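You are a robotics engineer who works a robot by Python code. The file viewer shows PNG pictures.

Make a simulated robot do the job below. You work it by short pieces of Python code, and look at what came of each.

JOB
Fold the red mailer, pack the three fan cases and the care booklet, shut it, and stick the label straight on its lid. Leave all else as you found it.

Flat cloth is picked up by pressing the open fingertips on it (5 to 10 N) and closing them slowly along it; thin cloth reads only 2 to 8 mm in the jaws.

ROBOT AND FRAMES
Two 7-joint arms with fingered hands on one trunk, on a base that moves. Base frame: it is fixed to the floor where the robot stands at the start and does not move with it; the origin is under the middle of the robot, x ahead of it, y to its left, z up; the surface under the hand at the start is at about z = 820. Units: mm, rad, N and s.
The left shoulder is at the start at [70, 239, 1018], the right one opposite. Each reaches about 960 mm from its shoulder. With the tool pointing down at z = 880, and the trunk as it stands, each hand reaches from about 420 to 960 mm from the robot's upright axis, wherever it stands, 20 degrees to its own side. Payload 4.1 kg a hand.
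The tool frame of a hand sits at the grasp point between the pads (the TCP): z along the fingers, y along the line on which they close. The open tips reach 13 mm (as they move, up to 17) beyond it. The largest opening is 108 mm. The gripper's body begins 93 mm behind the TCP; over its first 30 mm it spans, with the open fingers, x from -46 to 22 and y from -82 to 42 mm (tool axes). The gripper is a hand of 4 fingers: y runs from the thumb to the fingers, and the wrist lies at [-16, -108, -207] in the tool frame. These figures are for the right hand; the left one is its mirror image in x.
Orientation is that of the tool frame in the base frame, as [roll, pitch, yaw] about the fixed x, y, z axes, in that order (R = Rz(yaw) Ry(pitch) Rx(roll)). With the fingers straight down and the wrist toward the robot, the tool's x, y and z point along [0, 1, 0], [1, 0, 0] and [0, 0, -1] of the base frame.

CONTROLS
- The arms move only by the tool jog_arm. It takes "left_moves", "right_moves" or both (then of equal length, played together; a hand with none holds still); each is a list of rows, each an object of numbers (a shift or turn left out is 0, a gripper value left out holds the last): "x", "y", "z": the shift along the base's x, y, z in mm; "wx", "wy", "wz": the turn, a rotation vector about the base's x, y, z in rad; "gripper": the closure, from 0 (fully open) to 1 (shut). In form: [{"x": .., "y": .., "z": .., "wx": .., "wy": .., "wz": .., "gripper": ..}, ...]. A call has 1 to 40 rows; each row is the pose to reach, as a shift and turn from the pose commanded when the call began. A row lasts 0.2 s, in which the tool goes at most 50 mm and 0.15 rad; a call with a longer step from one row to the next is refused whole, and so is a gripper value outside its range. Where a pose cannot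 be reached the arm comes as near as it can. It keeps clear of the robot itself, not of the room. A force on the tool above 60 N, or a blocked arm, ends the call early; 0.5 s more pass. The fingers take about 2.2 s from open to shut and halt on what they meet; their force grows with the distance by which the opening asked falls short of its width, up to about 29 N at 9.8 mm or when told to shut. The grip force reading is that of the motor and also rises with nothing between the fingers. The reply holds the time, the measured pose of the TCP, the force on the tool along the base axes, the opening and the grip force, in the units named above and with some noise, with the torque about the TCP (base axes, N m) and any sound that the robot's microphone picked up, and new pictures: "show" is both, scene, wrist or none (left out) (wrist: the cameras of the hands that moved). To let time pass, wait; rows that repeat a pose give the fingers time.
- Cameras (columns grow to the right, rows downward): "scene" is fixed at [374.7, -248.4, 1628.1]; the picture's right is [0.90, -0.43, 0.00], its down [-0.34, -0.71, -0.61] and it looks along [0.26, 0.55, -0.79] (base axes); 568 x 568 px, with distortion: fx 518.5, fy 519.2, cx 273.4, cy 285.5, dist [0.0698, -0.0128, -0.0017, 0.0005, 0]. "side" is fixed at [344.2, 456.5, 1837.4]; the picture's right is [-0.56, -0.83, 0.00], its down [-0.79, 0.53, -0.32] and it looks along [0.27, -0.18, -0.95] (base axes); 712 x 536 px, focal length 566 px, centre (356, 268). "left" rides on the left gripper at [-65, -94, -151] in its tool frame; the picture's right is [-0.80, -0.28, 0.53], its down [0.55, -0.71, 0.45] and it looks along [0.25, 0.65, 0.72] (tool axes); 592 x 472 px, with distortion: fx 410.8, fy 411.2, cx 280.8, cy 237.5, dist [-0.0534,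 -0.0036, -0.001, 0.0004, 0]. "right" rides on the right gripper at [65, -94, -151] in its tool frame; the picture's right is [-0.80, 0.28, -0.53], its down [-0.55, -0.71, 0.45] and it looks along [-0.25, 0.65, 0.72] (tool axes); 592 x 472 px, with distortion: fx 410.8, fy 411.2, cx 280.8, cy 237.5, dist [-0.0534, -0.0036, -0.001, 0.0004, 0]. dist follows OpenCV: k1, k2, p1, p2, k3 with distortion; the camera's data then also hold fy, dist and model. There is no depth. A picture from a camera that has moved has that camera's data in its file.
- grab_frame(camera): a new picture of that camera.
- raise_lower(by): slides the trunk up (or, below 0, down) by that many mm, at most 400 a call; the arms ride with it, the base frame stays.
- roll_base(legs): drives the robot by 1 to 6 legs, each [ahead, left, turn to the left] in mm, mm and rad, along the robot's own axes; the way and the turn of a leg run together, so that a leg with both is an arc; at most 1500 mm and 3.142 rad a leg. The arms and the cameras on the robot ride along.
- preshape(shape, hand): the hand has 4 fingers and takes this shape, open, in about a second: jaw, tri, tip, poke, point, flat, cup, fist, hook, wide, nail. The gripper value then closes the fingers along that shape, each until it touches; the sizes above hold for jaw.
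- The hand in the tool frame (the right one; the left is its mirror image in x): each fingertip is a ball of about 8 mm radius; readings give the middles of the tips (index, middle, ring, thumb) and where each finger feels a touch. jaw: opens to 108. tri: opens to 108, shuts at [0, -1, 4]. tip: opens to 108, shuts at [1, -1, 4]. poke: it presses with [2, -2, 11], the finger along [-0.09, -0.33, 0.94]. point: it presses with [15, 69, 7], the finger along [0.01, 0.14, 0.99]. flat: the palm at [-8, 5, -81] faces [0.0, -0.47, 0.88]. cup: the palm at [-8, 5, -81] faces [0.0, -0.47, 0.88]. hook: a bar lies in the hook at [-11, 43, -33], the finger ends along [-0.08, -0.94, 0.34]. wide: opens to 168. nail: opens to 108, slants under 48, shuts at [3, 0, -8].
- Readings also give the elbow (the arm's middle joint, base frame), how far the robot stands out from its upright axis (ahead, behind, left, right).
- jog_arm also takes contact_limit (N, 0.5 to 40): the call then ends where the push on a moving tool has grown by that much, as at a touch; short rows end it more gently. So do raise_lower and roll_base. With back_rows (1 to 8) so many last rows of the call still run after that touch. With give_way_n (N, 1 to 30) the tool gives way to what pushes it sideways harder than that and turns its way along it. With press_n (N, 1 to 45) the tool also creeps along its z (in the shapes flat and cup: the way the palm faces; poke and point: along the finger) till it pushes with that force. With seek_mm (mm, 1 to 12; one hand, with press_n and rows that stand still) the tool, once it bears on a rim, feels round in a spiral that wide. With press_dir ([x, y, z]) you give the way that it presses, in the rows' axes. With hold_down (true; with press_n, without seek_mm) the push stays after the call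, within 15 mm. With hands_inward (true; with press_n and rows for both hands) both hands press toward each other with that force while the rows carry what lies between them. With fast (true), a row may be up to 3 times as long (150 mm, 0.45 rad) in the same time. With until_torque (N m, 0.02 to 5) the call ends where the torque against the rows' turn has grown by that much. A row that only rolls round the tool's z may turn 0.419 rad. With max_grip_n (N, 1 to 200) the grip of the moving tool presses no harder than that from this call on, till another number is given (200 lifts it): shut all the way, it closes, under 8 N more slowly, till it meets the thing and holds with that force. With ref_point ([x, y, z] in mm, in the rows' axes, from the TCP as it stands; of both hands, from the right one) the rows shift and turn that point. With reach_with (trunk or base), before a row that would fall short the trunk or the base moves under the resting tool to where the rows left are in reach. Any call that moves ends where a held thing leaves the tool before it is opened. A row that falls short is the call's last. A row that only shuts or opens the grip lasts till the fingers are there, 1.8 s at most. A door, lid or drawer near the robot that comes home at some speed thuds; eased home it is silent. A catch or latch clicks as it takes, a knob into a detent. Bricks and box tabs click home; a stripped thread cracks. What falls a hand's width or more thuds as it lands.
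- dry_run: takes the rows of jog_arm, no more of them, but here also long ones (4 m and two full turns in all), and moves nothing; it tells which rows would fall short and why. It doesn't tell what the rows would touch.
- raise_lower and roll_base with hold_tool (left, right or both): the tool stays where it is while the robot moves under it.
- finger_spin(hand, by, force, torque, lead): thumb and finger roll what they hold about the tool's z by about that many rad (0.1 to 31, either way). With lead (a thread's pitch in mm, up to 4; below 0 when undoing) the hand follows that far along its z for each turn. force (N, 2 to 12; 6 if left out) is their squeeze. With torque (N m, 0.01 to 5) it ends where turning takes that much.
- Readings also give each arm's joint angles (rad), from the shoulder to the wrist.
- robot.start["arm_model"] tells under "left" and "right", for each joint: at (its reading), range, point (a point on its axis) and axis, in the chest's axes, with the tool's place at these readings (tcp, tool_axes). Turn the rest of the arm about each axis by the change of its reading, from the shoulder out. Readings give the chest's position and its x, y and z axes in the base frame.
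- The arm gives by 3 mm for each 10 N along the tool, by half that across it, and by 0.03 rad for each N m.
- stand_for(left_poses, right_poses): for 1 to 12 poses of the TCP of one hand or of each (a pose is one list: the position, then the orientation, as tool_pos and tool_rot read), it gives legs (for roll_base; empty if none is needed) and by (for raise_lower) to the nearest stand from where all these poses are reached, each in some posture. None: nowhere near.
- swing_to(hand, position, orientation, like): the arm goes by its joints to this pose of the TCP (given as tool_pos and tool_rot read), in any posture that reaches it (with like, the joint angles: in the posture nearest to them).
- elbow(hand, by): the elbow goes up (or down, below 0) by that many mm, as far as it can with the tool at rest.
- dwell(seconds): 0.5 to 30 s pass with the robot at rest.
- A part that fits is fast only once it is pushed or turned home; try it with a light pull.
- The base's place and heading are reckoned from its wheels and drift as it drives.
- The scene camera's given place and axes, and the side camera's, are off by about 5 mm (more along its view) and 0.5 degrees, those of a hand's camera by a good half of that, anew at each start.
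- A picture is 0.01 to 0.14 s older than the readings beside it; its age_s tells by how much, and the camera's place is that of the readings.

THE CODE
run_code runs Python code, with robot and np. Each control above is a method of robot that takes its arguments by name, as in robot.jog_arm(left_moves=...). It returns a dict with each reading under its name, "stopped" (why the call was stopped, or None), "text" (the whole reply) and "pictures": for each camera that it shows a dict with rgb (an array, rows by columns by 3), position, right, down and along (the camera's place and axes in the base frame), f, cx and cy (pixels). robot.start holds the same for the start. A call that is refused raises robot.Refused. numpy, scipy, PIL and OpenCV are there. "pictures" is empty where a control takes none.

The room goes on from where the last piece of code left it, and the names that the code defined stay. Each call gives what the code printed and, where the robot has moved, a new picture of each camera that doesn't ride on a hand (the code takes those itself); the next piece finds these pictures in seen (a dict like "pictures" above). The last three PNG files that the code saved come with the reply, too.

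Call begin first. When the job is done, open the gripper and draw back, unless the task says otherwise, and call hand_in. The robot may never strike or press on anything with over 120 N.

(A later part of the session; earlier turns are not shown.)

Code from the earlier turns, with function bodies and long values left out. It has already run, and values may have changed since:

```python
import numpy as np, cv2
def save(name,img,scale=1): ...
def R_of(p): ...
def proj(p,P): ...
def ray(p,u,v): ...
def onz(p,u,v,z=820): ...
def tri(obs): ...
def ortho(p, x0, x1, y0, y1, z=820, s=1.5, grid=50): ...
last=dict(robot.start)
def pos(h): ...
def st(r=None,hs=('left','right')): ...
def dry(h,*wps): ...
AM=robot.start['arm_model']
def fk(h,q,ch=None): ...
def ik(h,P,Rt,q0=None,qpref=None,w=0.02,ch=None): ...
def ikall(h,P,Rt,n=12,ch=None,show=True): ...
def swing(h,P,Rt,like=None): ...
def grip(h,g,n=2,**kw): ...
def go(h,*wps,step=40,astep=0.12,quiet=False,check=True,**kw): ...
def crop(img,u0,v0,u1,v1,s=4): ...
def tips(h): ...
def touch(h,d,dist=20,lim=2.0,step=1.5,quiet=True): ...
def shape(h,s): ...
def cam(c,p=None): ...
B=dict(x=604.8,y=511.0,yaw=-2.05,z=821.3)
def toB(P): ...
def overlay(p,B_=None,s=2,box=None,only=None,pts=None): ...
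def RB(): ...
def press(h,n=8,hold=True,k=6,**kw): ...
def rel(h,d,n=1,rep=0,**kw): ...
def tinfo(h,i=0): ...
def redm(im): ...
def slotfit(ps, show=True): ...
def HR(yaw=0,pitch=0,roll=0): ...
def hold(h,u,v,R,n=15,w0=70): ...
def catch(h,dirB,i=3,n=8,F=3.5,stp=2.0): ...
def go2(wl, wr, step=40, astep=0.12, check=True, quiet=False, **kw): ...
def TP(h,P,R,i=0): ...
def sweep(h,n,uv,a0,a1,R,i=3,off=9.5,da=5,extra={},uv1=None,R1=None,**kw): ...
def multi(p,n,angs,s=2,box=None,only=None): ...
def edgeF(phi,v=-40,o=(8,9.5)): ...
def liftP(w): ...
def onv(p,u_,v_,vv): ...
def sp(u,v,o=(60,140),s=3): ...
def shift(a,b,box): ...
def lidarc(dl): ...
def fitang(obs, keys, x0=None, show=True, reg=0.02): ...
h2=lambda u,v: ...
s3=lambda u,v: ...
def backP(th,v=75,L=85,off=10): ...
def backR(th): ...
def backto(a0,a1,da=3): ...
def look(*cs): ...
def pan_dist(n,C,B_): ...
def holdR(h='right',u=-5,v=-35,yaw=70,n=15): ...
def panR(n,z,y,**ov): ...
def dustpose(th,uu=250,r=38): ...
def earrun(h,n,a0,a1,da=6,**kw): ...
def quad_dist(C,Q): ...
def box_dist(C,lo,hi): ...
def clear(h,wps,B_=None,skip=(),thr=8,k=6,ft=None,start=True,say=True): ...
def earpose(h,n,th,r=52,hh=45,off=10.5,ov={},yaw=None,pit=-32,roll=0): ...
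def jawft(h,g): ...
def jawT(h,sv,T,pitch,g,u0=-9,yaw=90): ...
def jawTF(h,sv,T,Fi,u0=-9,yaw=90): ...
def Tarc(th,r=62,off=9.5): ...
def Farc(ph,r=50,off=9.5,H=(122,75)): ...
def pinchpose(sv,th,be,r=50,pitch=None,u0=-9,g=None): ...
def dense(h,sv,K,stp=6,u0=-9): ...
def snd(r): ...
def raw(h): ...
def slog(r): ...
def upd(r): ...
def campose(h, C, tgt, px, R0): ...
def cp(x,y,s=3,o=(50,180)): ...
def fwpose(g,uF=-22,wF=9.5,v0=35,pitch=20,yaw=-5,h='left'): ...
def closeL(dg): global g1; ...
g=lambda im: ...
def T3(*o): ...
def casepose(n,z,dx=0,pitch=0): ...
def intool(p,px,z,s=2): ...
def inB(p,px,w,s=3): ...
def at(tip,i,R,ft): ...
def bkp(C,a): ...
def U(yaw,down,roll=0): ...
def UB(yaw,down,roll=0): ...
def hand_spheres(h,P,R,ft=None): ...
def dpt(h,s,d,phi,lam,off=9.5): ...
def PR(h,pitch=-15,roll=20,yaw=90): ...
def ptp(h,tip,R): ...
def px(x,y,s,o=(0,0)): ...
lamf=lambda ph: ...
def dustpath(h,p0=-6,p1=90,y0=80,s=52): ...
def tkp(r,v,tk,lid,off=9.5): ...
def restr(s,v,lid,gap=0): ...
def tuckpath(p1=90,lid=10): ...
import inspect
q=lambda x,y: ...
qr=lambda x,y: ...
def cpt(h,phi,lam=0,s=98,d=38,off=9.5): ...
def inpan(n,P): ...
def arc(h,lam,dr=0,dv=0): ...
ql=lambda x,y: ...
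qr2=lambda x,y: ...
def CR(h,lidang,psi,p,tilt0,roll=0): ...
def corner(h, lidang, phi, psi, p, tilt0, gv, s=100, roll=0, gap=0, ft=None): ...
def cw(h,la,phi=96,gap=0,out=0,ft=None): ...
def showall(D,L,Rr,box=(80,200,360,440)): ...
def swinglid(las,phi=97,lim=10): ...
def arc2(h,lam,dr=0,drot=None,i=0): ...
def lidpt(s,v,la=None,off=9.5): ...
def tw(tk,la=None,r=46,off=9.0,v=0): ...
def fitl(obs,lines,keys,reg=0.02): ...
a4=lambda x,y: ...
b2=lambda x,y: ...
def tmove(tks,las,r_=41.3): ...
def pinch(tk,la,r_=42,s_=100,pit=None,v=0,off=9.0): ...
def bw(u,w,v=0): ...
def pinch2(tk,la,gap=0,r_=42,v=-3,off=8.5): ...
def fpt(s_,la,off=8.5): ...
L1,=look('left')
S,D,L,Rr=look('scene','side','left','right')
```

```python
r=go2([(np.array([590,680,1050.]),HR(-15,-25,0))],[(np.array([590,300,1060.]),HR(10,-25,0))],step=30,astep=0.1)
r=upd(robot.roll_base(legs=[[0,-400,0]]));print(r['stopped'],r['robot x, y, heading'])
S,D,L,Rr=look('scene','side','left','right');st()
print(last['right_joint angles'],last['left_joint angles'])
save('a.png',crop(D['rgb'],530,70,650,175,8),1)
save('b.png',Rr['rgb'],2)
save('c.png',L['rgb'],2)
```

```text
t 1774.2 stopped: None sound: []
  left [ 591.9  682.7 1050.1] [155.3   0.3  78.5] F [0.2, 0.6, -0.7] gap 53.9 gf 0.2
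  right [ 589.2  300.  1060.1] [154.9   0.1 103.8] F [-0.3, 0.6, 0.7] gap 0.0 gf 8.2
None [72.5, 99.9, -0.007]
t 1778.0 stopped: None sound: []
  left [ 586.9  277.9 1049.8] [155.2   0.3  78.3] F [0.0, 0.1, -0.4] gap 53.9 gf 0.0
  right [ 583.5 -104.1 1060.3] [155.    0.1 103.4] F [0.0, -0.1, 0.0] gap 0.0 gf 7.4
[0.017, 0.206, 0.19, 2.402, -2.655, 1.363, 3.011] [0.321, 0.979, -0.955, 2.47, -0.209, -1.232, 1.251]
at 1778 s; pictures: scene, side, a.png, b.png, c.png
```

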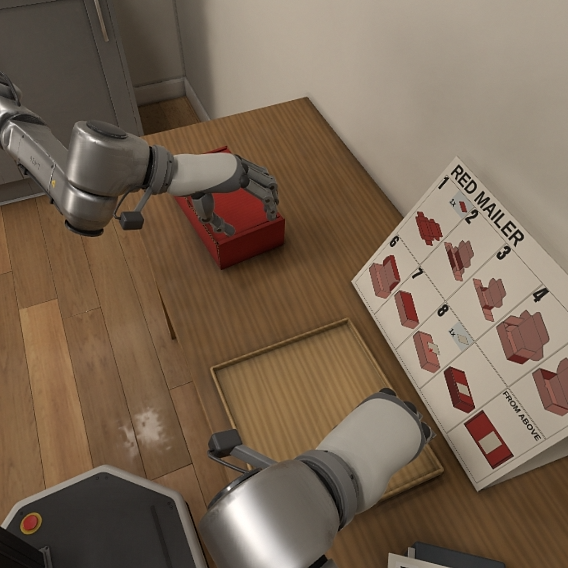

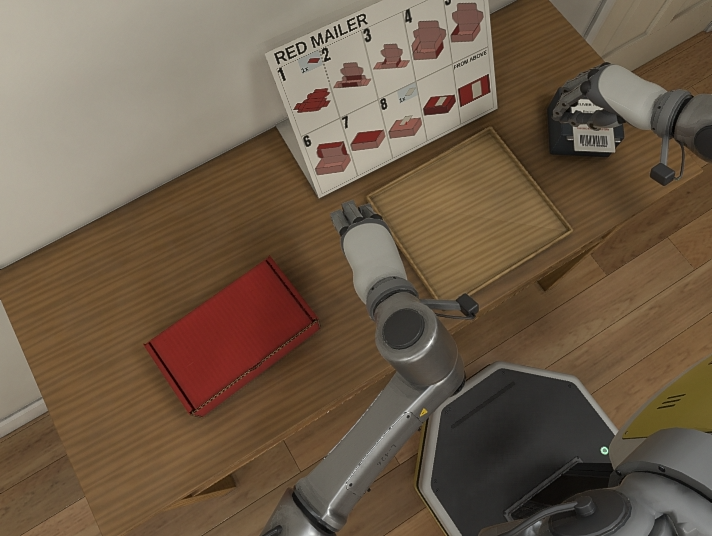

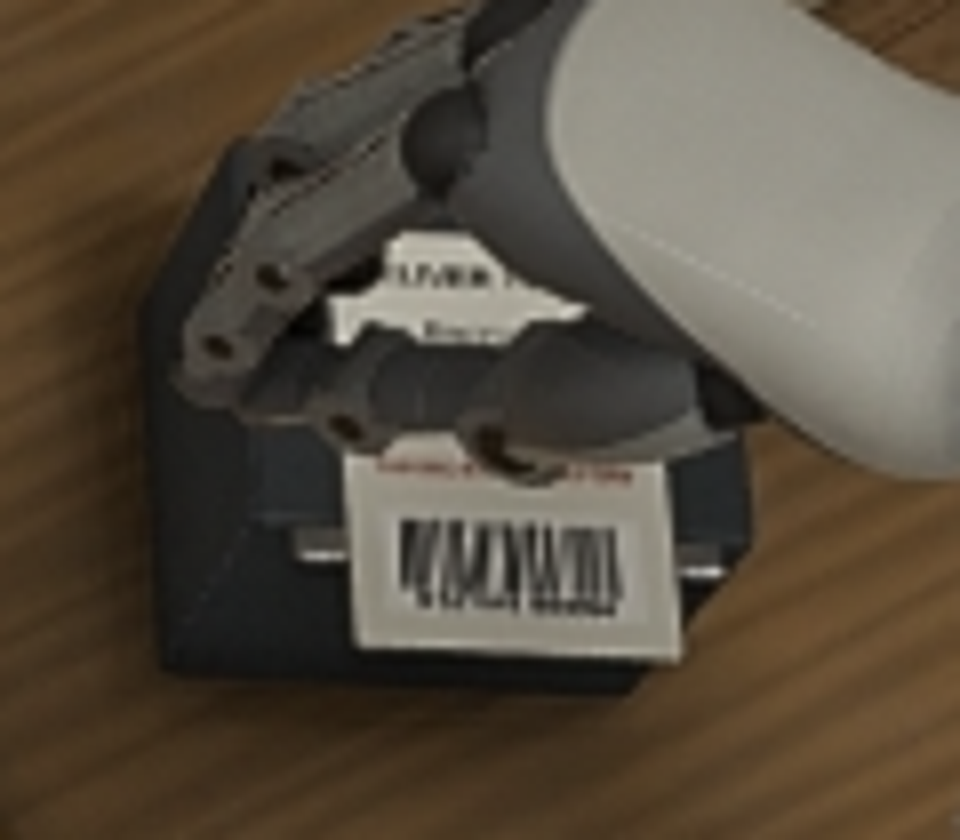

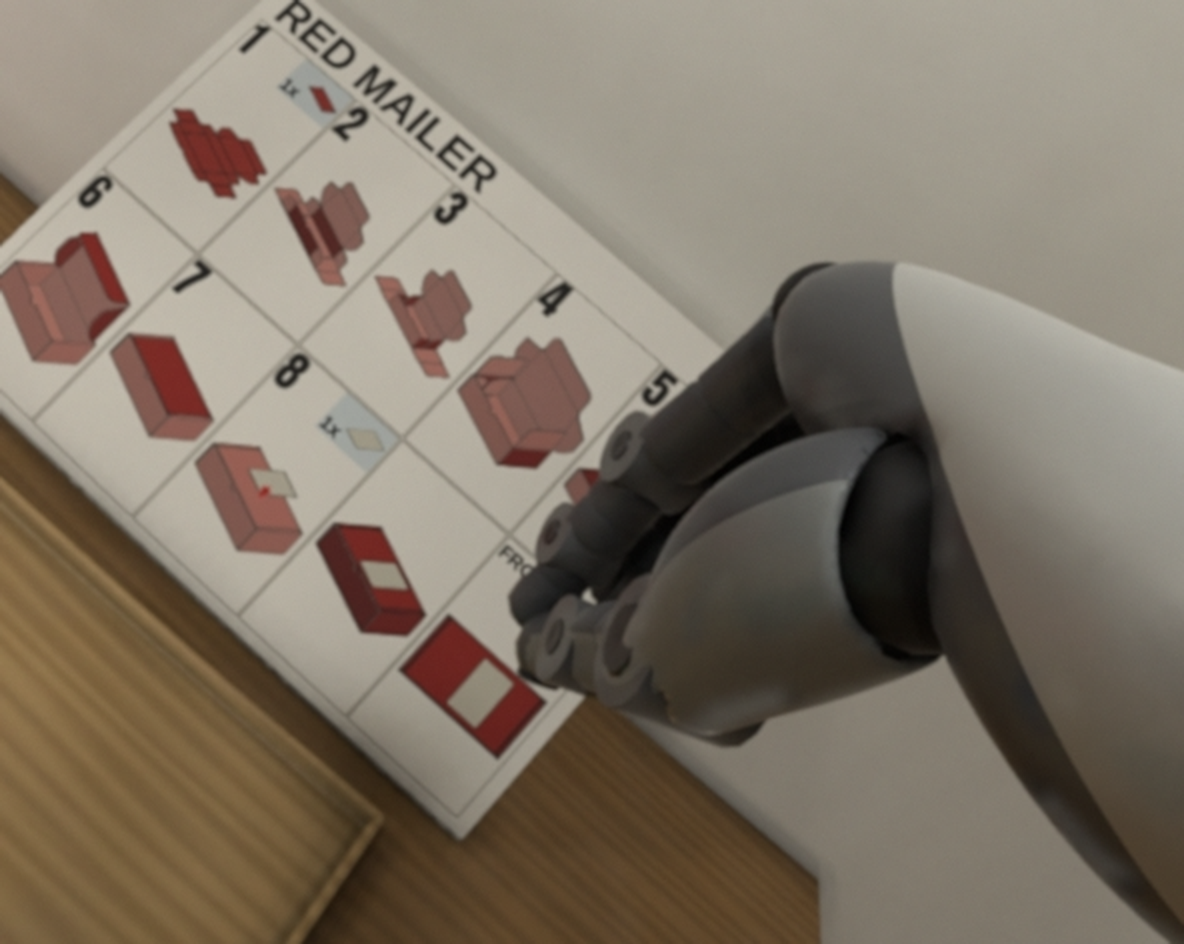

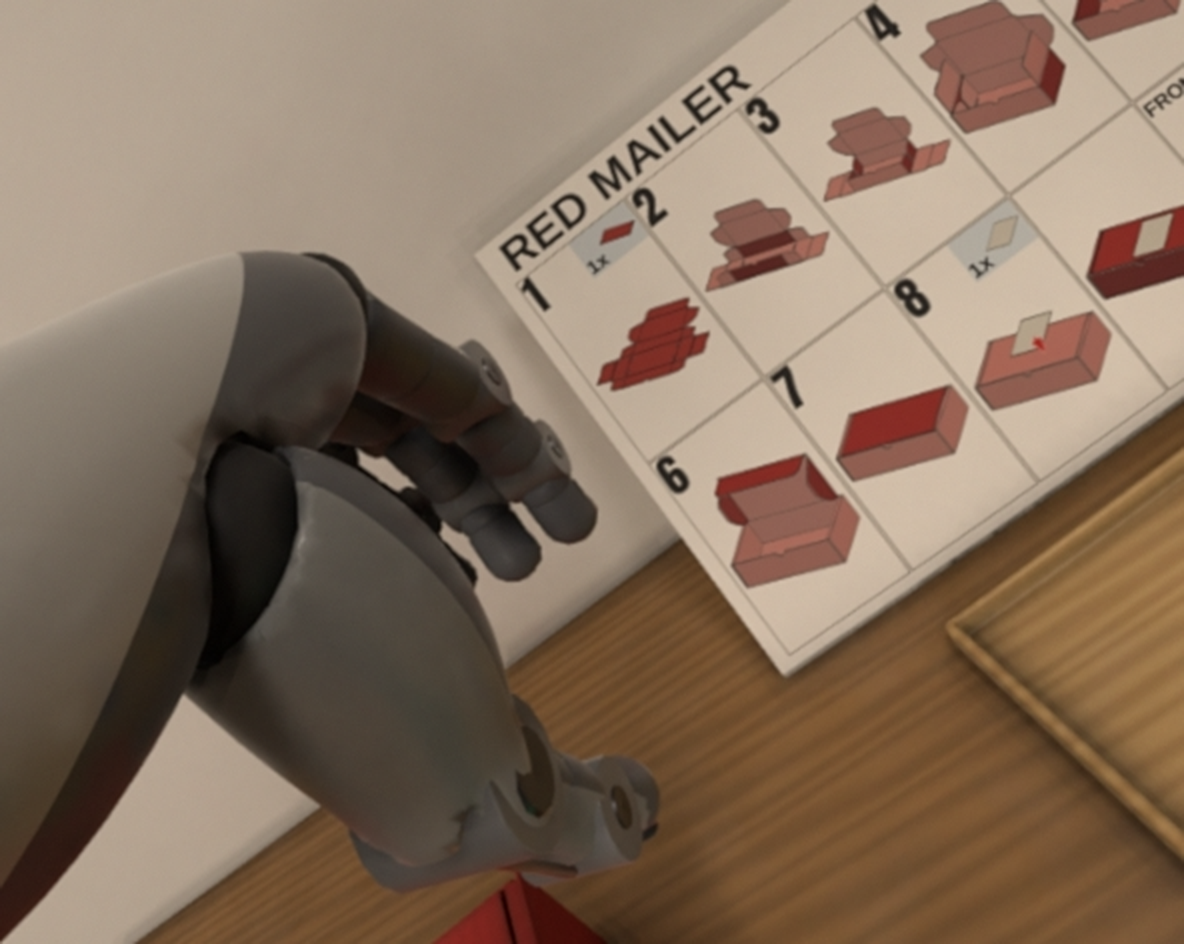

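```python
def undist(p,pts):
    return np.array([(lambda d:(R_of(p)@d)[:2]/(R_of(p)@d)[2])(ray(p,*q_)) for q_ in pts],np.float32)
src=undist(Rr,[px(449,614,2),px(546,703,2),px(498,759,2),px(400,668,2)])
Hm=cv2.getPerspectiveTransform(src,np.float32([[0,0],[774,0],[774,444],[0,444]])+100)
# rectified view
yy,xx=np.mgrid[0:644,0:974];uv=cv2.perspectiveTransform(np.stack([xx,yy],-1).reshape(-1,1,2).astype(np.float32),np.linalg.inv(Hm)).reshape(-1,2)
P3=np.array(Rr['position'])+np.c_[uv,np.ones(len(uv))]@R_of(Rr)*100
pp=proj(Rr,P3).astype(np.float32).reshape(644,974,2)
rect=cv2.remap(Rr['rgb'],pp[...,0],pp[...,1],cv2.INTER_CUBIC);save('a.png',rect,1)
G=rect[...,1].astype(float)
row=G[250:390].mean(0);col=G[:,480:600].mean(1)
def cross(a,th): return [round(i+(th-a[i])/(a[i+1]-a[i]),1) for i in range(len(a)-1) if (a[i]-th)*(a[i+1]-th)<0]
th=(np.median(row[150:350])+np.median(row[480:600]))/2
print(cross(row,th),cross(col,th))
r=go('right',(np.array([540,-290,1040.]),HR(-40,-15,0)),step=30,astep=0.1)
grip('right',0,3,max_grip_n=200)
S,D,L,Rr=look('scene','side','left','right');st()
save('b.png',Rr['rgb'],2)
```

```text
[np.float64(98.3), np.float64(430.4), np.float64(658.0), np.float64(869.9)] [np.float64(99.1), np.float64(145.2), np.float64(503.5), np.float64(551.1)]
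Traceback (most recent call last):
  File "code269", line 15, in <module>
    r=go('right',(np.array([540,-290,1040.]),HR(-40,-15,0)),step=30,astep=0.1)
  File "code15", line 8, in go
    raise RuntimeError(d['text'])
RuntimeError: right hand would fall short: row 4, 5, 6, 7, 8, 9 (row 4: joint 4, 5, 7 at its end (1 is at the shoulder); short by 9.0 mm and 0.052 rad; another posture of the arm reaches the last pose; with reach_with the robot looks for a place from which the rows are in reach)
right fingertips at the last pose, as now bent (base frame): [[552.0, -290.0, 1037.0], [538.0, -302.0, 1037.0], [527.0, -315.0, 1041.0], [541.0, -289.0, 1037.0]]
at 1780 s; pictures: scene, side, a.png
```

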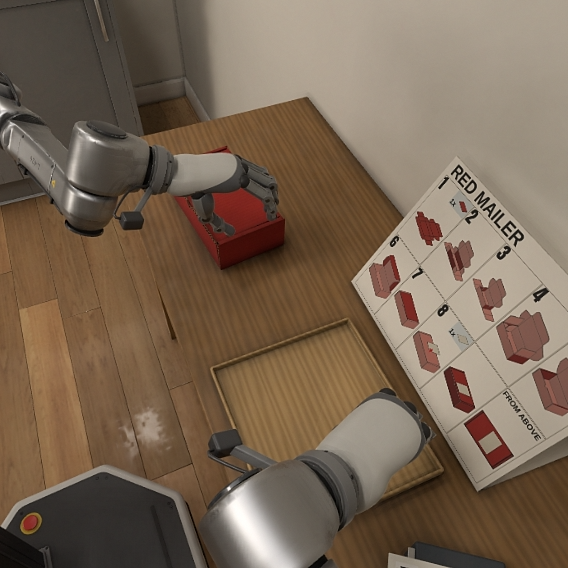

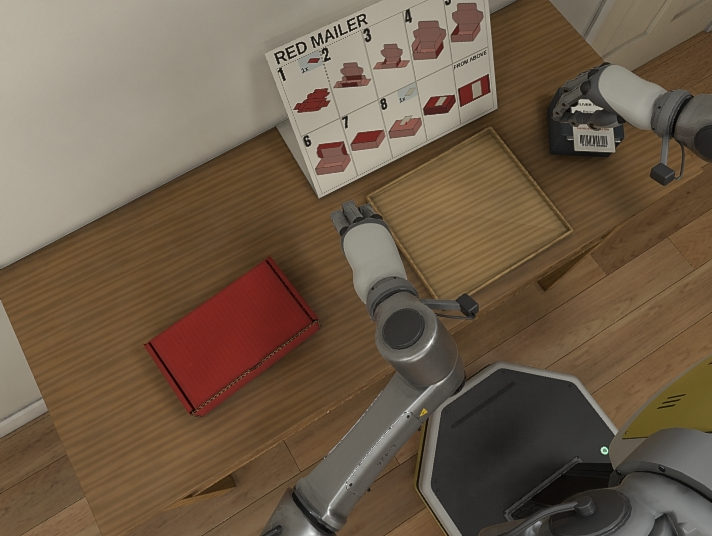

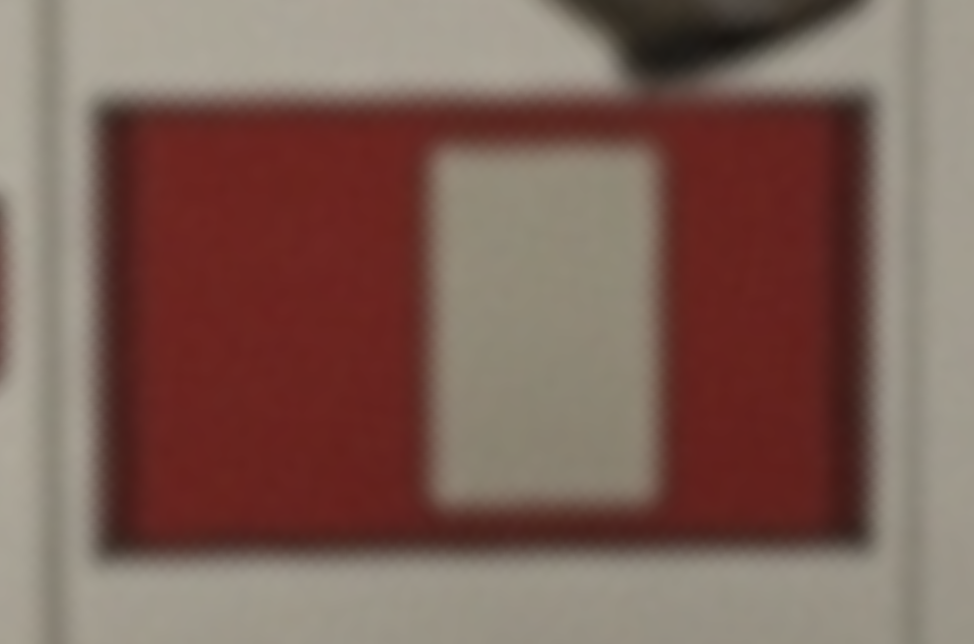

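```python
o6=(530,70)
for z in (890,905,920):
    a=onz(D,*px(358,648,8,o6),z);b=onz(D,*px(682,660,8,o6),z);print(z,a.round(1),b.round(1),np.linalg.norm(a-b).round(1),np.degrees(np.arctan2(*(a-b)[1::-1]))-90)
E=(a+b)/2
Pv=np.array([E[0]-70*0.83,E[1]+70*0.56,990]);Rv=U(-34,25)
print(Pv);sol=ikall('right',Pv,Rv,n=20)
print(last['right_joint angles'],last['chest position'])
print(ik('right',np.array([E[0],E[1],915]),U(-34,15),q0=[-0.7,1.3,0,2.0,-1.15,0.6,-1.3])[:3])
```

```text
890 [ 574.  -186.5  890. ] [ 529. -248.  890.] 76.2 -36.15555211428841
905 [ 570.4 -176.3  905. ] [ 526.1 -236.8  905. ] 75.0 -36.15555211428832
920 [ 566.7 -166.   920. ] [ 523.2 -225.6  920. ] 73.8 -36.155552114288405
[ 486.86670135 -156.59075154  990.        ]
right [ 1.14  0.92 -1.53  2.38 -2.38  1.71  2.32] elbow [ 457. -372. 1275.] wrist [ 378.  -64. 1175.]
right [-0.12 -0.11 -0.49  2.37 -0.61 -1.96 -2.47] elbow [126. -86. 957.] wrist [ 378.  -64. 1175.]
right [ 0.96  0.93 -1.33  2.39 -2.43  1.81  2.18] elbow [ 428. -389. 1232.] wrist [ 378.  -64. 1175.]
[0.017, 0.206, 0.19, 2.402, -2.655, 1.363, 3.011] [76.7, 98.8, 1336.7]
(array([-0.0959679 ,  0.26424775, -0.59406429,  2.12360586, -0.44753052, -1.62894532, -2.02833991]), np.float64(0.0009930256894260608), np.float64(0.0004040853686956017))
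at 1780 s; pictures: none, as the robot has not moved
```

```python
print(np.round(AM['right']['range'],2).tolist())
E=np.array([550.,-215,895])
def tryb(P,R,bx,by,dz=0,q0=(-0.7,1.3,0,2.0,-1.15,0.6,-1.3)):
    sh=np.array([bx-72.5,by-99.9,dz]);q,e,a,pts=ik('right',np.array(P)-sh,R,q0=q0)
    return q.round(2),round(e,1),round(a,1),(pts[3]+sh).round(0)
for bx,by in[(72,100),(72,250),(0,100),(0,250),(-50,150),(72,400)]:
    print('pick',bx,by,tryb(E,U(-36,15),bx,by),tryb(E+[-60,43,80],U(-36,25),bx,by)[:3])
for bx,by in[(72,500),(72,650),(0,500),(0,650),(-50,600),(72,400),(0,400)]:
    print('place',bx,by,tryb([572,503,915],U(3.6,15),bx,by),tryb([530,500,900],U(3.6,5),bx,by)[:3])
```

```text
[[-1.15, 2.97], [-0.4, 2.57], [-2.57, 2.57], [0.03, 2.51], [-2.86, 2.86], [-2.01, 2.01], [-3.0, 3.0]]
pick 72 100 (array([-0.04,  0.43, -0.69,  2.08, -0.34, -1.63, -1.82]), np.float64(0.0), np.float64(0.0), array([ 149., -285.,  980.])) (array([ 0.13,  0.65, -0.93,  2.46, -0.05, -1.96, -1.51]), np.float64(12.1), np.float64(4.3))
pick 72 250 (array([ 0.15,  1.15, -1.02,  2.13,  0.02, -1.32, -1.26]), np.float64(0.0), np.float64(0.0), array([ 198., -331., 1162.])) (array([-0.15,  0.68, -0.36,  2.46,  0.12, -1.82, -1.93]), np.float64(0.0), np.float64(0.0))
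pick 0 100 (array([ 0.63,  0.88, -1.41,  2.03,  0.17, -1.58, -1.06]), np.float64(0.0), np.float64(0.0), array([ 281., -398., 1136.])) (array([ 1.13,  0.99, -1.81,  2.41,  0.57, -1.58, -0.67]), np.float64(0.0), np.float64(0.0))
pick 0 250 (array([ 0.6 ,  1.19, -1.09,  1.87, -2.71,  1.2 ,  1.7 ]), np.float64(0.0), np.float64(0.0), array([ 237., -323., 1224.])) (array([ 0.84,  1.37, -1.25,  2.14, -2.38,  1.29,  1.78]), np.float64(0.0), np.float64(0.0))
pick -50 150 (array([ 1.01,  0.97, -1.52,  1.75, -2.61,  1.27,  1.96]), np.float64(0.0), np.float64(0.0), array([ 306., -347., 1250.])) (array([ 1.02,  1.08, -1.33,  2.02, -2.35,  1.46,  1.89]), np.float64(0.0), np.float64(0.0))
pick 72 400 (array([-0.08,  1.28, -0.37,  1.79, -2.64,  0.91,  1.27]), np.float64(0.0), np.float64(0.0), array([ 148., -207., 1215.])) (array([-1.1 ,  2.47, -0.17,  2.12, -0.23, -0.47, -0.1 ]), np.float64(13.7), np.float64(2.5))
place 72 500 (array([ 1.32,  0.31, -1.79,  1.91, -2.62,  1.45,  2.07]), np.float64(0.0), np.float64(0.0), array([ 531.,  254., 1247.])) (array([-0.63, -0.35, -0.26,  1.93, -2.81,  0.5 , -0.73]), np.float64(19.4), np.float64(15.3))
place 72 650 (array([ 1.21,  0.72, -1.83,  2.16, -2.81,  1.36,  1.99]), np.float64(0.0), np.float64(0.0), array([ 496.,  247., 1260.])) (array([ 0.06,  0.62, -1.17,  2.13, -0.52, -1.28, -1.84]), np.float64(0.0), np.float64(0.0))
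place 0 500 (array([ 1.34,  0.36, -1.76,  1.74, -2.58,  1.28,  1.92]), np.float64(0.0), np.float64(0.0), array([ 462.,  239., 1262.])) (array([ 0.02,  0.01, -0.92,  1.76, -0.62, -1.22, -2.23]), np.float64(0.0), np.float64(0.0))
place 0 650 (array([ 0.66,  0.76, -1.43,  2.08,  0.07, -1.34, -1.57]), np.float64(0.0), np.float64(0.0), array([ 302.,  187., 1116.])) (array([ 0.28,  0.66, -1.22,  2.03, -0.35, -1.27, -1.74]), np.float64(0.0), np.float64(0.0))
place -50 600 (array([ 1.23,  0.63, -1.65,  1.77, -2.63,  1.14,  1.71]), np.float64(0.0), np.float64(0.0), array([ 387.,  228., 1256.])) (array([ 0.45,  0.54, -1.27,  1.89, -0.26, -1.29, -1.7 ]), np.float64(0.0), np.float64(0.0))
place 72 400 (array([ 1.29,  0.09, -1.68,  1.66, -2.58,  1.48,  1.96]), np.float64(0.0), np.float64(0.0), array([ 515.,  231., 1220.])) (array([-0.58, -0.35, -0.41,  1.73, -2.81,  0.3 , -0.73]), np.float64(28.6), np.float64(21.9))
place 0 400 (array([ 1.44,  0.09, -1.79,  1.48, -2.43,  1.23,  1.95]), np.float64(0.0), np.float64(0.0), array([ 456.,  246., 1272.])) (array([ 1.39, -0.  , -1.89,  1.56, -2.65,  1.42,  2.17]), np.float64(0.0), np.float64(0.0))
at 1780 s; pictures: none, as the robot has not moved
```

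```python
r=upd(robot.roll_base(legs=[[-55,160,0]]));print(r['stopped'],r['robot x, y, heading']);st()
Ps=np.array([520,-110,1070.]);Rs=U(-36,20)
q_,e,a,pts=ik('right',Ps,Rs,q0=[0.15,1.15,-1.02,2.13,0.02,-1.32,-1.26]);print(q_.round(2),e,a,pts[3].round(),pts[5].round())
q0=np.array(last['right_joint angles'])
for t in np.linspace(0,1,9):
    P,Rm,pts,_=fk('right',q0+(q_-q0)*t);print(round(t,2),P.round(0),pts[5].round(0),pts[3].round(0))
```

```text
None [17.5, 261.3, -0.009]
t 1784.4 stopped: None sound: []
  left [ 532.5  440.7 1050.7] [155.2   0.3  78.4] F [0.2, -0.1, 0.3] gap 53.9 gf 0.1
  right [ 530.4   58.8 1060.9] [155.    0.1 103.4] F [-0.4, 0.2, -0.4] gap 0.0 gf 8.1
[ 0.37  0.95 -0.69  2.46  0.41 -1.96 -1.49] 8.432929826532341 0.29677251538792826 [ 227. -272. 1128.] [ 409.   -5. 1237.]
0.0 [ 527.   58. 1062.] [ 350.   -1. 1203.] [124. -63. 964.]
0.12 [ 526.  135. 1176.] [ 336.    7. 1226.] [142. -94. 975.]
0.25 [ 493.  163. 1295.] [ 326.    6. 1244.] [ 159. -124.  988.]
0.38 [ 477.  127. 1383.] [ 325.   -1. 1259.] [ 175. -152. 1005.]
0.5 [ 511.   58. 1408.] [ 334.   -8. 1270.] [ 189. -179. 1025.]
0.62 [ 571.   -2. 1357.] [ 352.  -12. 1275.] [ 202. -205. 1047.]
0.75 [ 604.  -40. 1253.] [ 373.  -12. 1272.] [ 213. -229. 1072.]
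0.88 [ 587.  -73. 1144.] [ 394.   -8. 1260.] [ 222. -251. 1099.]
1.0 [ 527. -112. 1065.] [ 409.   -5. 1237.] [ 227. -272. 1128.]
at 1784 s; pictures: scene, side
```

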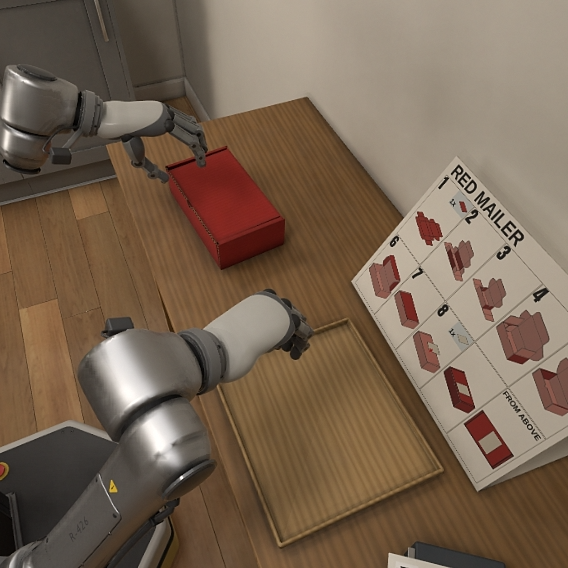

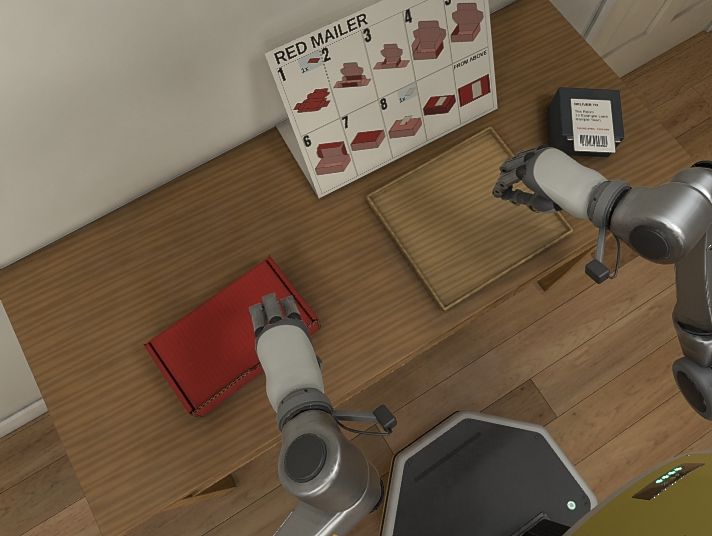

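```python
Ps=np.array([590,-160,1070.]);Rs=U(-28,12)
q_,e,a,pts=ik('right',Ps,Rs,q0=[0.15,1.15,-1.02,2.13,0.02,-1.32,-1.26]);print(q_.round(2),e,a,pts[3].round(),pts[5].round())
try:
    swing('right',Ps,Rs,like=q_)
except Exception as ex: print('refused',ex)
```

```text
[ 0.57  1.3  -1.03  2.33  0.38 -1.46 -1.4 ] 0.005978384311772385 0.000571707629085282 [ 232. -329. 1255.] [ 439.  -61. 1219.]
t 1791.3 stopped: None sound: []
  right [ 590.3 -159.4 1069.9] [-102.     0.  -118.2] F [0.7, 0.0, -0.4] gap 0.0 gf 7.7
[0.569, 1.314, -1.028, 2.346, 0.38, -1.461, -1.384]
at 1791 s; pictures: scene, side
```

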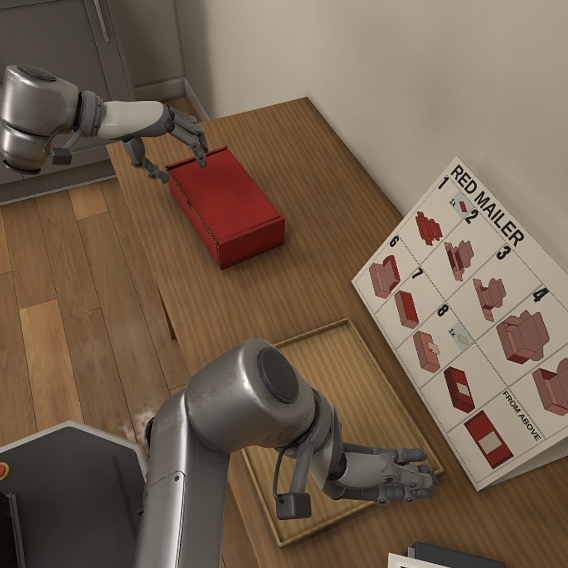

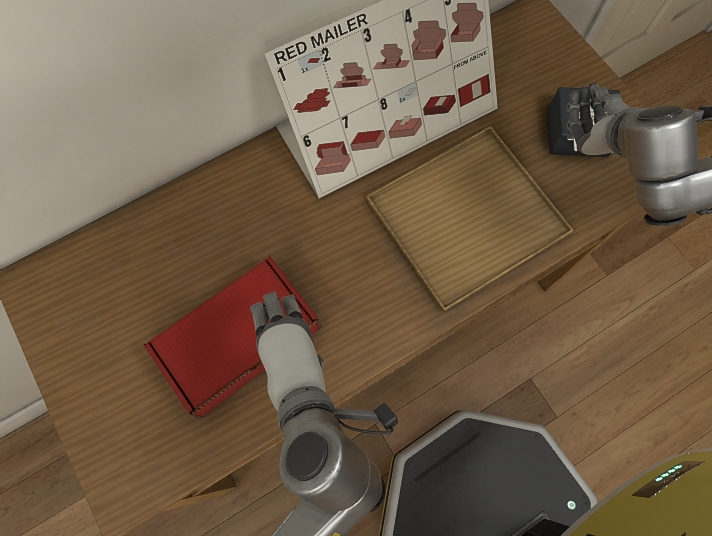

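```python
shape('right','tri');grip('right',0.7,3,max_grip_n=200)
r=go('right',(np.array([575,-215,1000.]),U(-34,14)),step=25)
V1,=look('right')
r=go('right',(np.array([520,-165,945.]),U(-34,8)),step=25)
V2,D=look('right','side')
print(last['right_fingertips'],last['right_joint angles'])
save('a.png',V1['rgb'],2);save('b.png',V2['rgb'],2)
```

```text
t 1799.7 stopped: None sound: []
  right [ 574.5 -215.5  999.4] [-103.9   -0.2 -123.8] F [0.2, -0.1, 0.5] gap 32.2 gf 0.0
t 1801.7 stopped: None sound: []
  right [ 519.3 -164.8  946.3] [ -98.     0.1 -124. ] F [-0.4, 0.3, 0.9] gap 32.2 gf 0.2
[[8.2, 23.8, 3.6], [-8.9, 23.7, 3.7], [-27.6, -8.7, -60.1], [-1.3, -25.2, 2.7]] [0.311, 1.161, -1.168, 2.213, -0.059, -1.466, -1.185]
at 1802 s; pictures: scene, side, a.png, b.png
```

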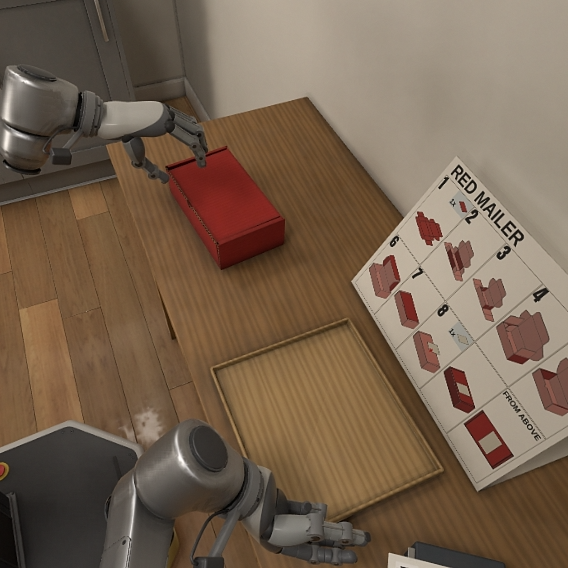

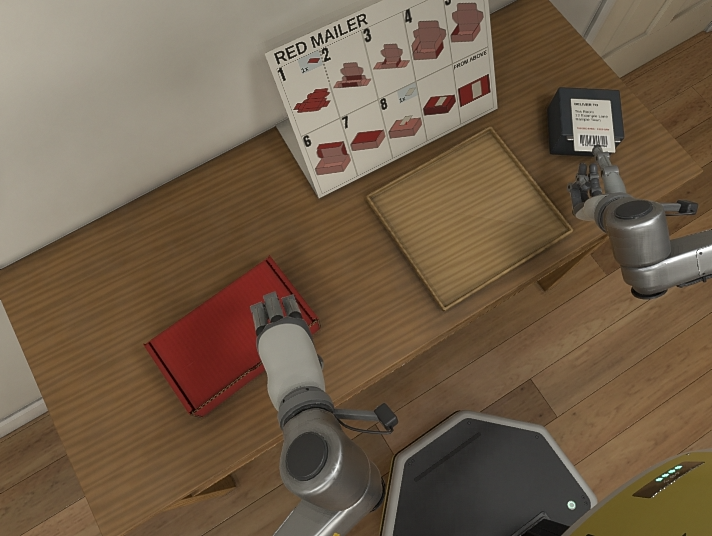

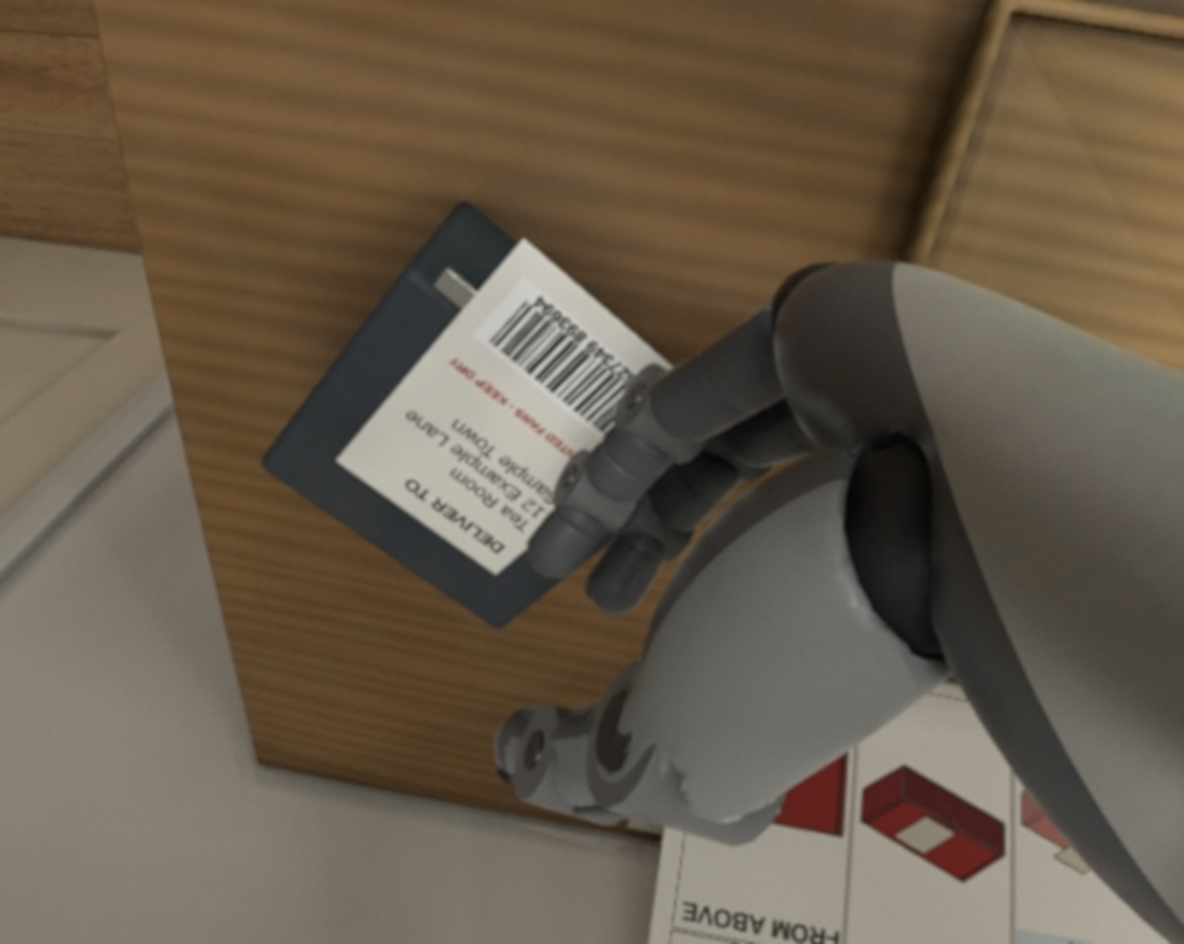

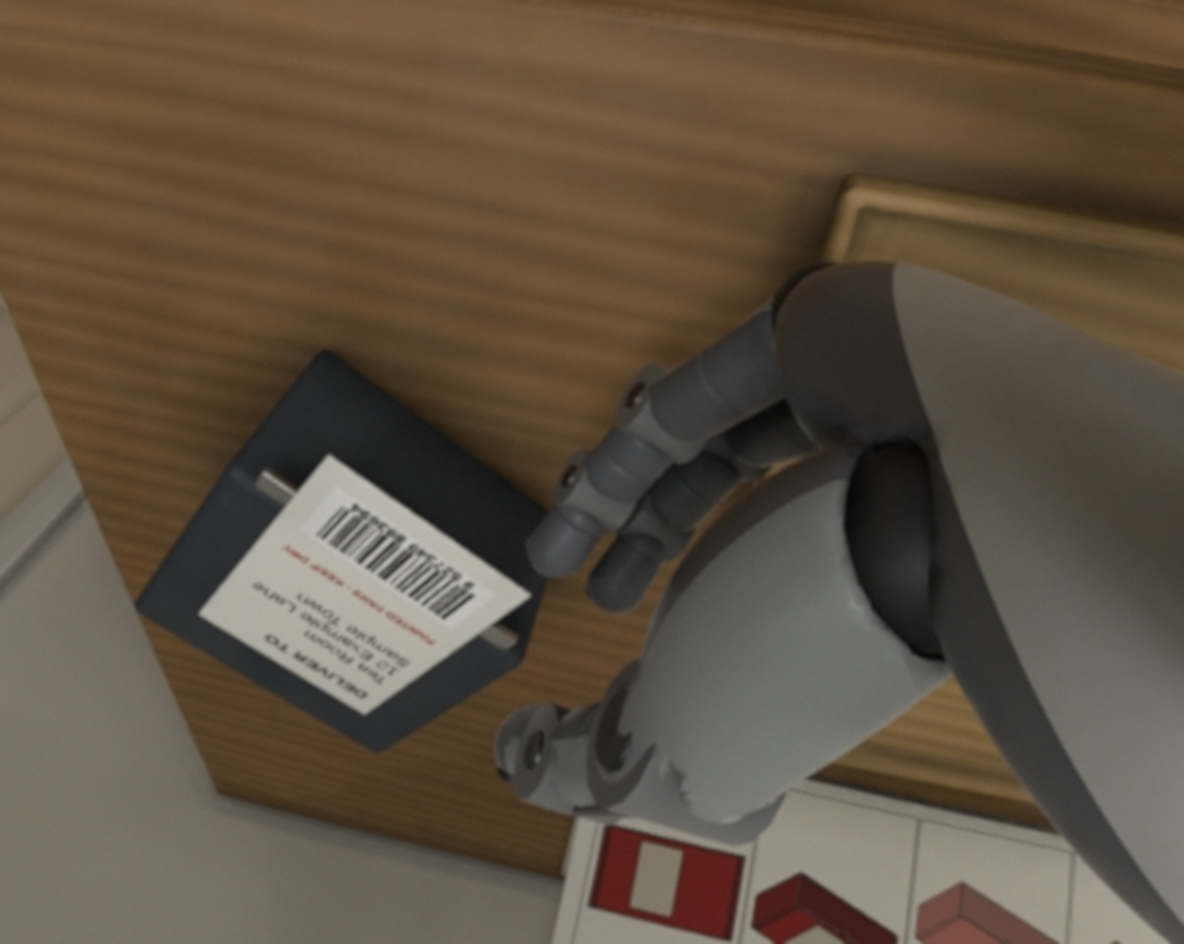

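```python
def T2(*o):
    X,e=tri([(p,)+px(u,v,2) for p,u,v in o]);return X,np.round(e,1)
pts_={'nr':((525,238),(329,454)),'fr':((336,461),(199,613)),'fl':((496,574),(365,714)),'dnr':((413,268),(232,468)),'dfr':((262,463),(137,607)),'dfl':((497,630),(380,752)),'dbot':((464,201),(325,350)),'bar':((448,268),(265,472))}
X={}
for k,(a,b) in pts_.items():
    X[k],e=T2((V1,*a),(V2,*b));print(k,X[k].round(1),e)
X['nl']=onz(V2,*px(531,595,2),X['nr'][2]);print('nl',X['nl'].round(1))
print('W',np.linalg.norm(X['nl']-X['nr']),np.linalg.norm(X['fl']-X['fr']),'L',np.linalg.norm(X['fr']-X['nr']),np.linalg.norm(X['fl']-X['nl']))
dv=(X['fr']+X['fl']-X['nr']-X['nl'])/2;LY=np.degrees(np.arctan2(dv[1],dv[0]));print(LY,dv)
E=(X['nl']+X['nr'])/2;ea=np.array([np.cos(np.radians(LY)),np.sin(np.radians(LY)),0]);eb=np.array([-ea[1],ea[0],0])
for k in X: print(k,np.array([(X[k]-E)@ea,(X[k]-E)@eb,X[k][2]]).round(1))
save('a.png',g(crop(V2['rgb'],60,160,300,390,5)),1)
```

```text
nr [ 521.2 -246.3  893.8] [0.5 0.5]
fr [ 612.8 -316.4  893. ] [0.5 0.5]
fl [ 658.  -255.5  893.7] [0.2 0.2]
dnr [ 534.7 -282.   892.2] [0.5 0.5]
dfr [ 620.  -347.8  890.8] [0.1 0.1]
dfl [ 695.3 -256.3  888.6] [0.1 0.1]
dbot [ 535.8 -283.8  819.8] [0.2 0.2]
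bar [ 533.6 -270.4  892.6] [0.3 0.3]
nl [ 567.2 -186.2  893.8]
W 75.67418741885254 75.88449291727626 L 115.36219248705555 114.21254799782696
-37.42597329325366 [ 91.15609365 -69.75959686  -0.41486417]
nr [ -0.  -37.8 893.8]
fr [115.4 -37.9 893. ]
fl [114.2  37.9 893.7]
dnr [ 32.5 -58.  892.2]
dfr [140.2 -58.4 890.8]
dfl [144.3  60.  888.6]
dbot [ 34.4 -58.7 819.8]
bar [ 24.5 -49.5 892.6]
nl [  0.   37.8 893.8]
at 1802 s; pictures: a.png
```

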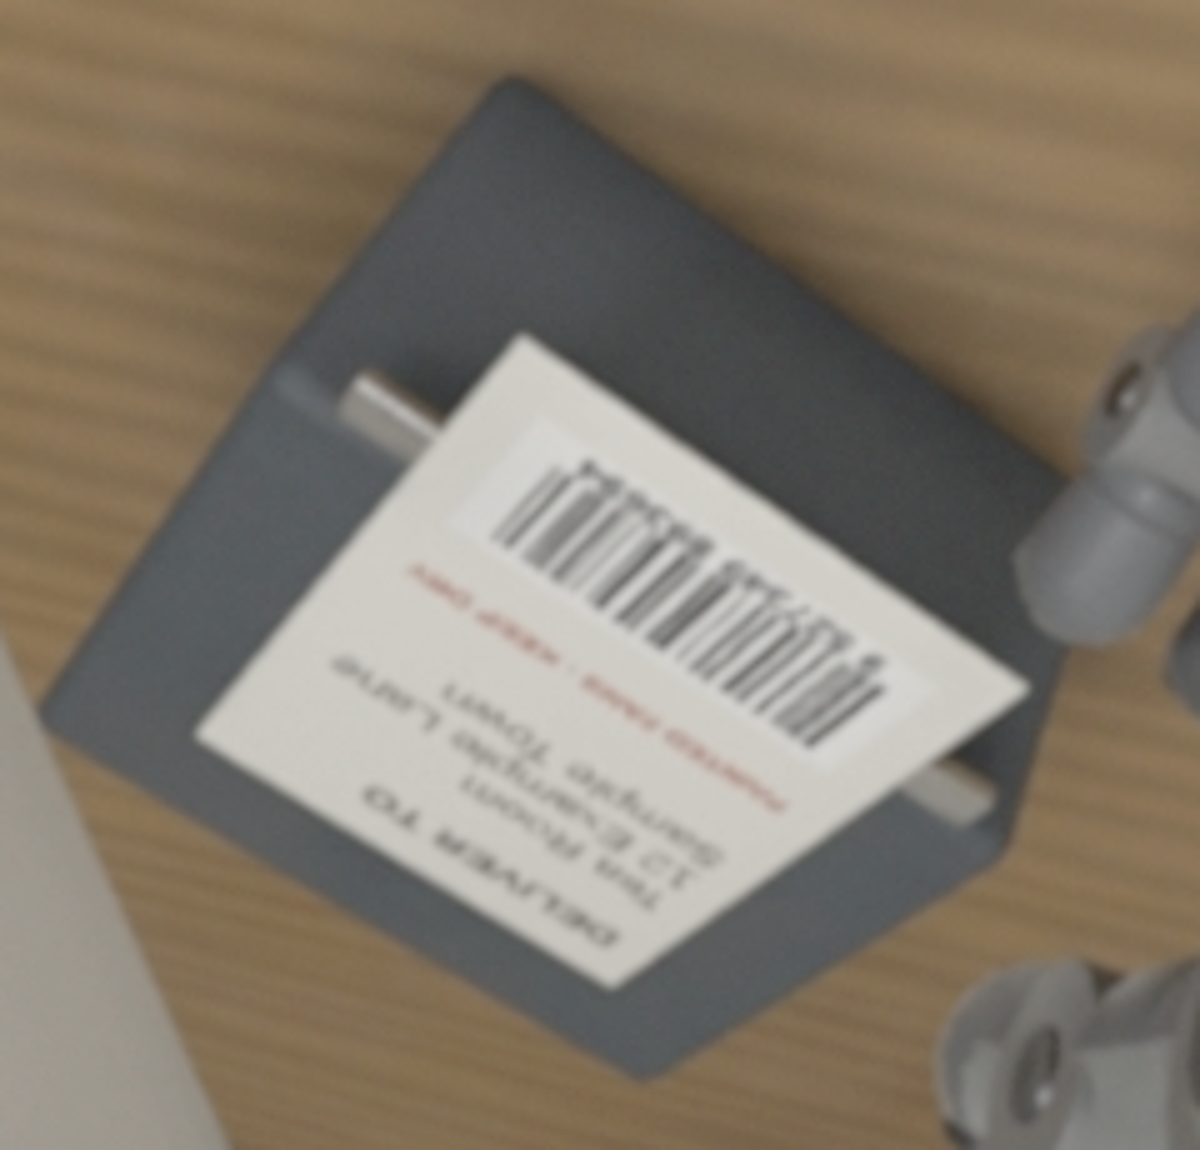

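```python
E[2]=893.5
FT=np.array(last['right_fingertips'],float)
Rg=U(LY,12)
mid=np.array([0,-0.5,3.4])
def gp(a,dz=0,R=None): R=R or Rg;return (E+ea*a+[0,0,dz]-R.apply(mid),R)
C,r_,nm=hand_spheres('right',*gp(11),FT);j=np.argsort(C[:,2]-r_)[:3];print([(nm[k],round(C[k,2]-r_[k],1)) for k in j])
dry('right',gp(-35,20),gp(-25,0),gp(11))
r=go('right',gp(-35,20),gp(-22,0),step=12,contact_limit=3)
V3,=look('right');save('a.png',overlay(V3,s=2,only=(),pts=np.array([X['nr'],X['nl'],X['fr'],X['fl']])),1)
if not r['stopped']: r=go('right',gp(11),step=4,contact_limit=2)
V4,D=look('right','side');st();print(last['right_touch'])
save('b.png',overlay(V4,s=2,only=(),pts=np.array([X['nr'],X['nl'],X['fr'],X['fl'],E+ea*11])),1)
print([np.array([(t-E)@ea,(t-E)@eb,t[2]-E[2]]).round(1) for t in tips('right')])
```

```text
[('f0', np.float64(840.3)), ('f1', np.float64(840.4)), ('f0', np.float64(847.7))]
every row is in reach
right fingertips at the last pose, as now bent (base frame): [[544.0, -228.0, 868.0], [555.0, -214.0, 868.0], [522.0, -165.0, 913.0], [558.0, -225.0, 917.0]]
t 1805.5 stopped: None sound: []
  right [ 523.4 -199.9  893.8] [-102.    -0.1 -127.2] F [1.1, -0.6, -1.0] gap 32.2 gf 0.0
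t 1808.4 stopped: None sound: []
  right [ 550.  -222.5  892.7] [-102.1   -0.1 -127.2] F [1.3, 1.5, 1.0] gap 32.2 gf 0.1
t 1809.0 stopped: None sound: []
  left [ 531.6  439.4 1049.1] [155.2   0.2  78.3] F [-0.2, 0.0, -0.2] gap 53.9 gf 0.2
  right [ 549.7 -222.5  892.7] [-102.1   -0.1 -127.2] F [-0.4, 0.2, -0.4] gap 32.2 gf 0.1
None
[array([  6.7,  -9.9, -24.8]), array([  6.8,   7.2, -24.8]), array([-48.9,  25.7,  20.3]), array([16.1, -0.3, 23.3])]
at 1809 s; pictures: scene, side, a.png, b.png
```

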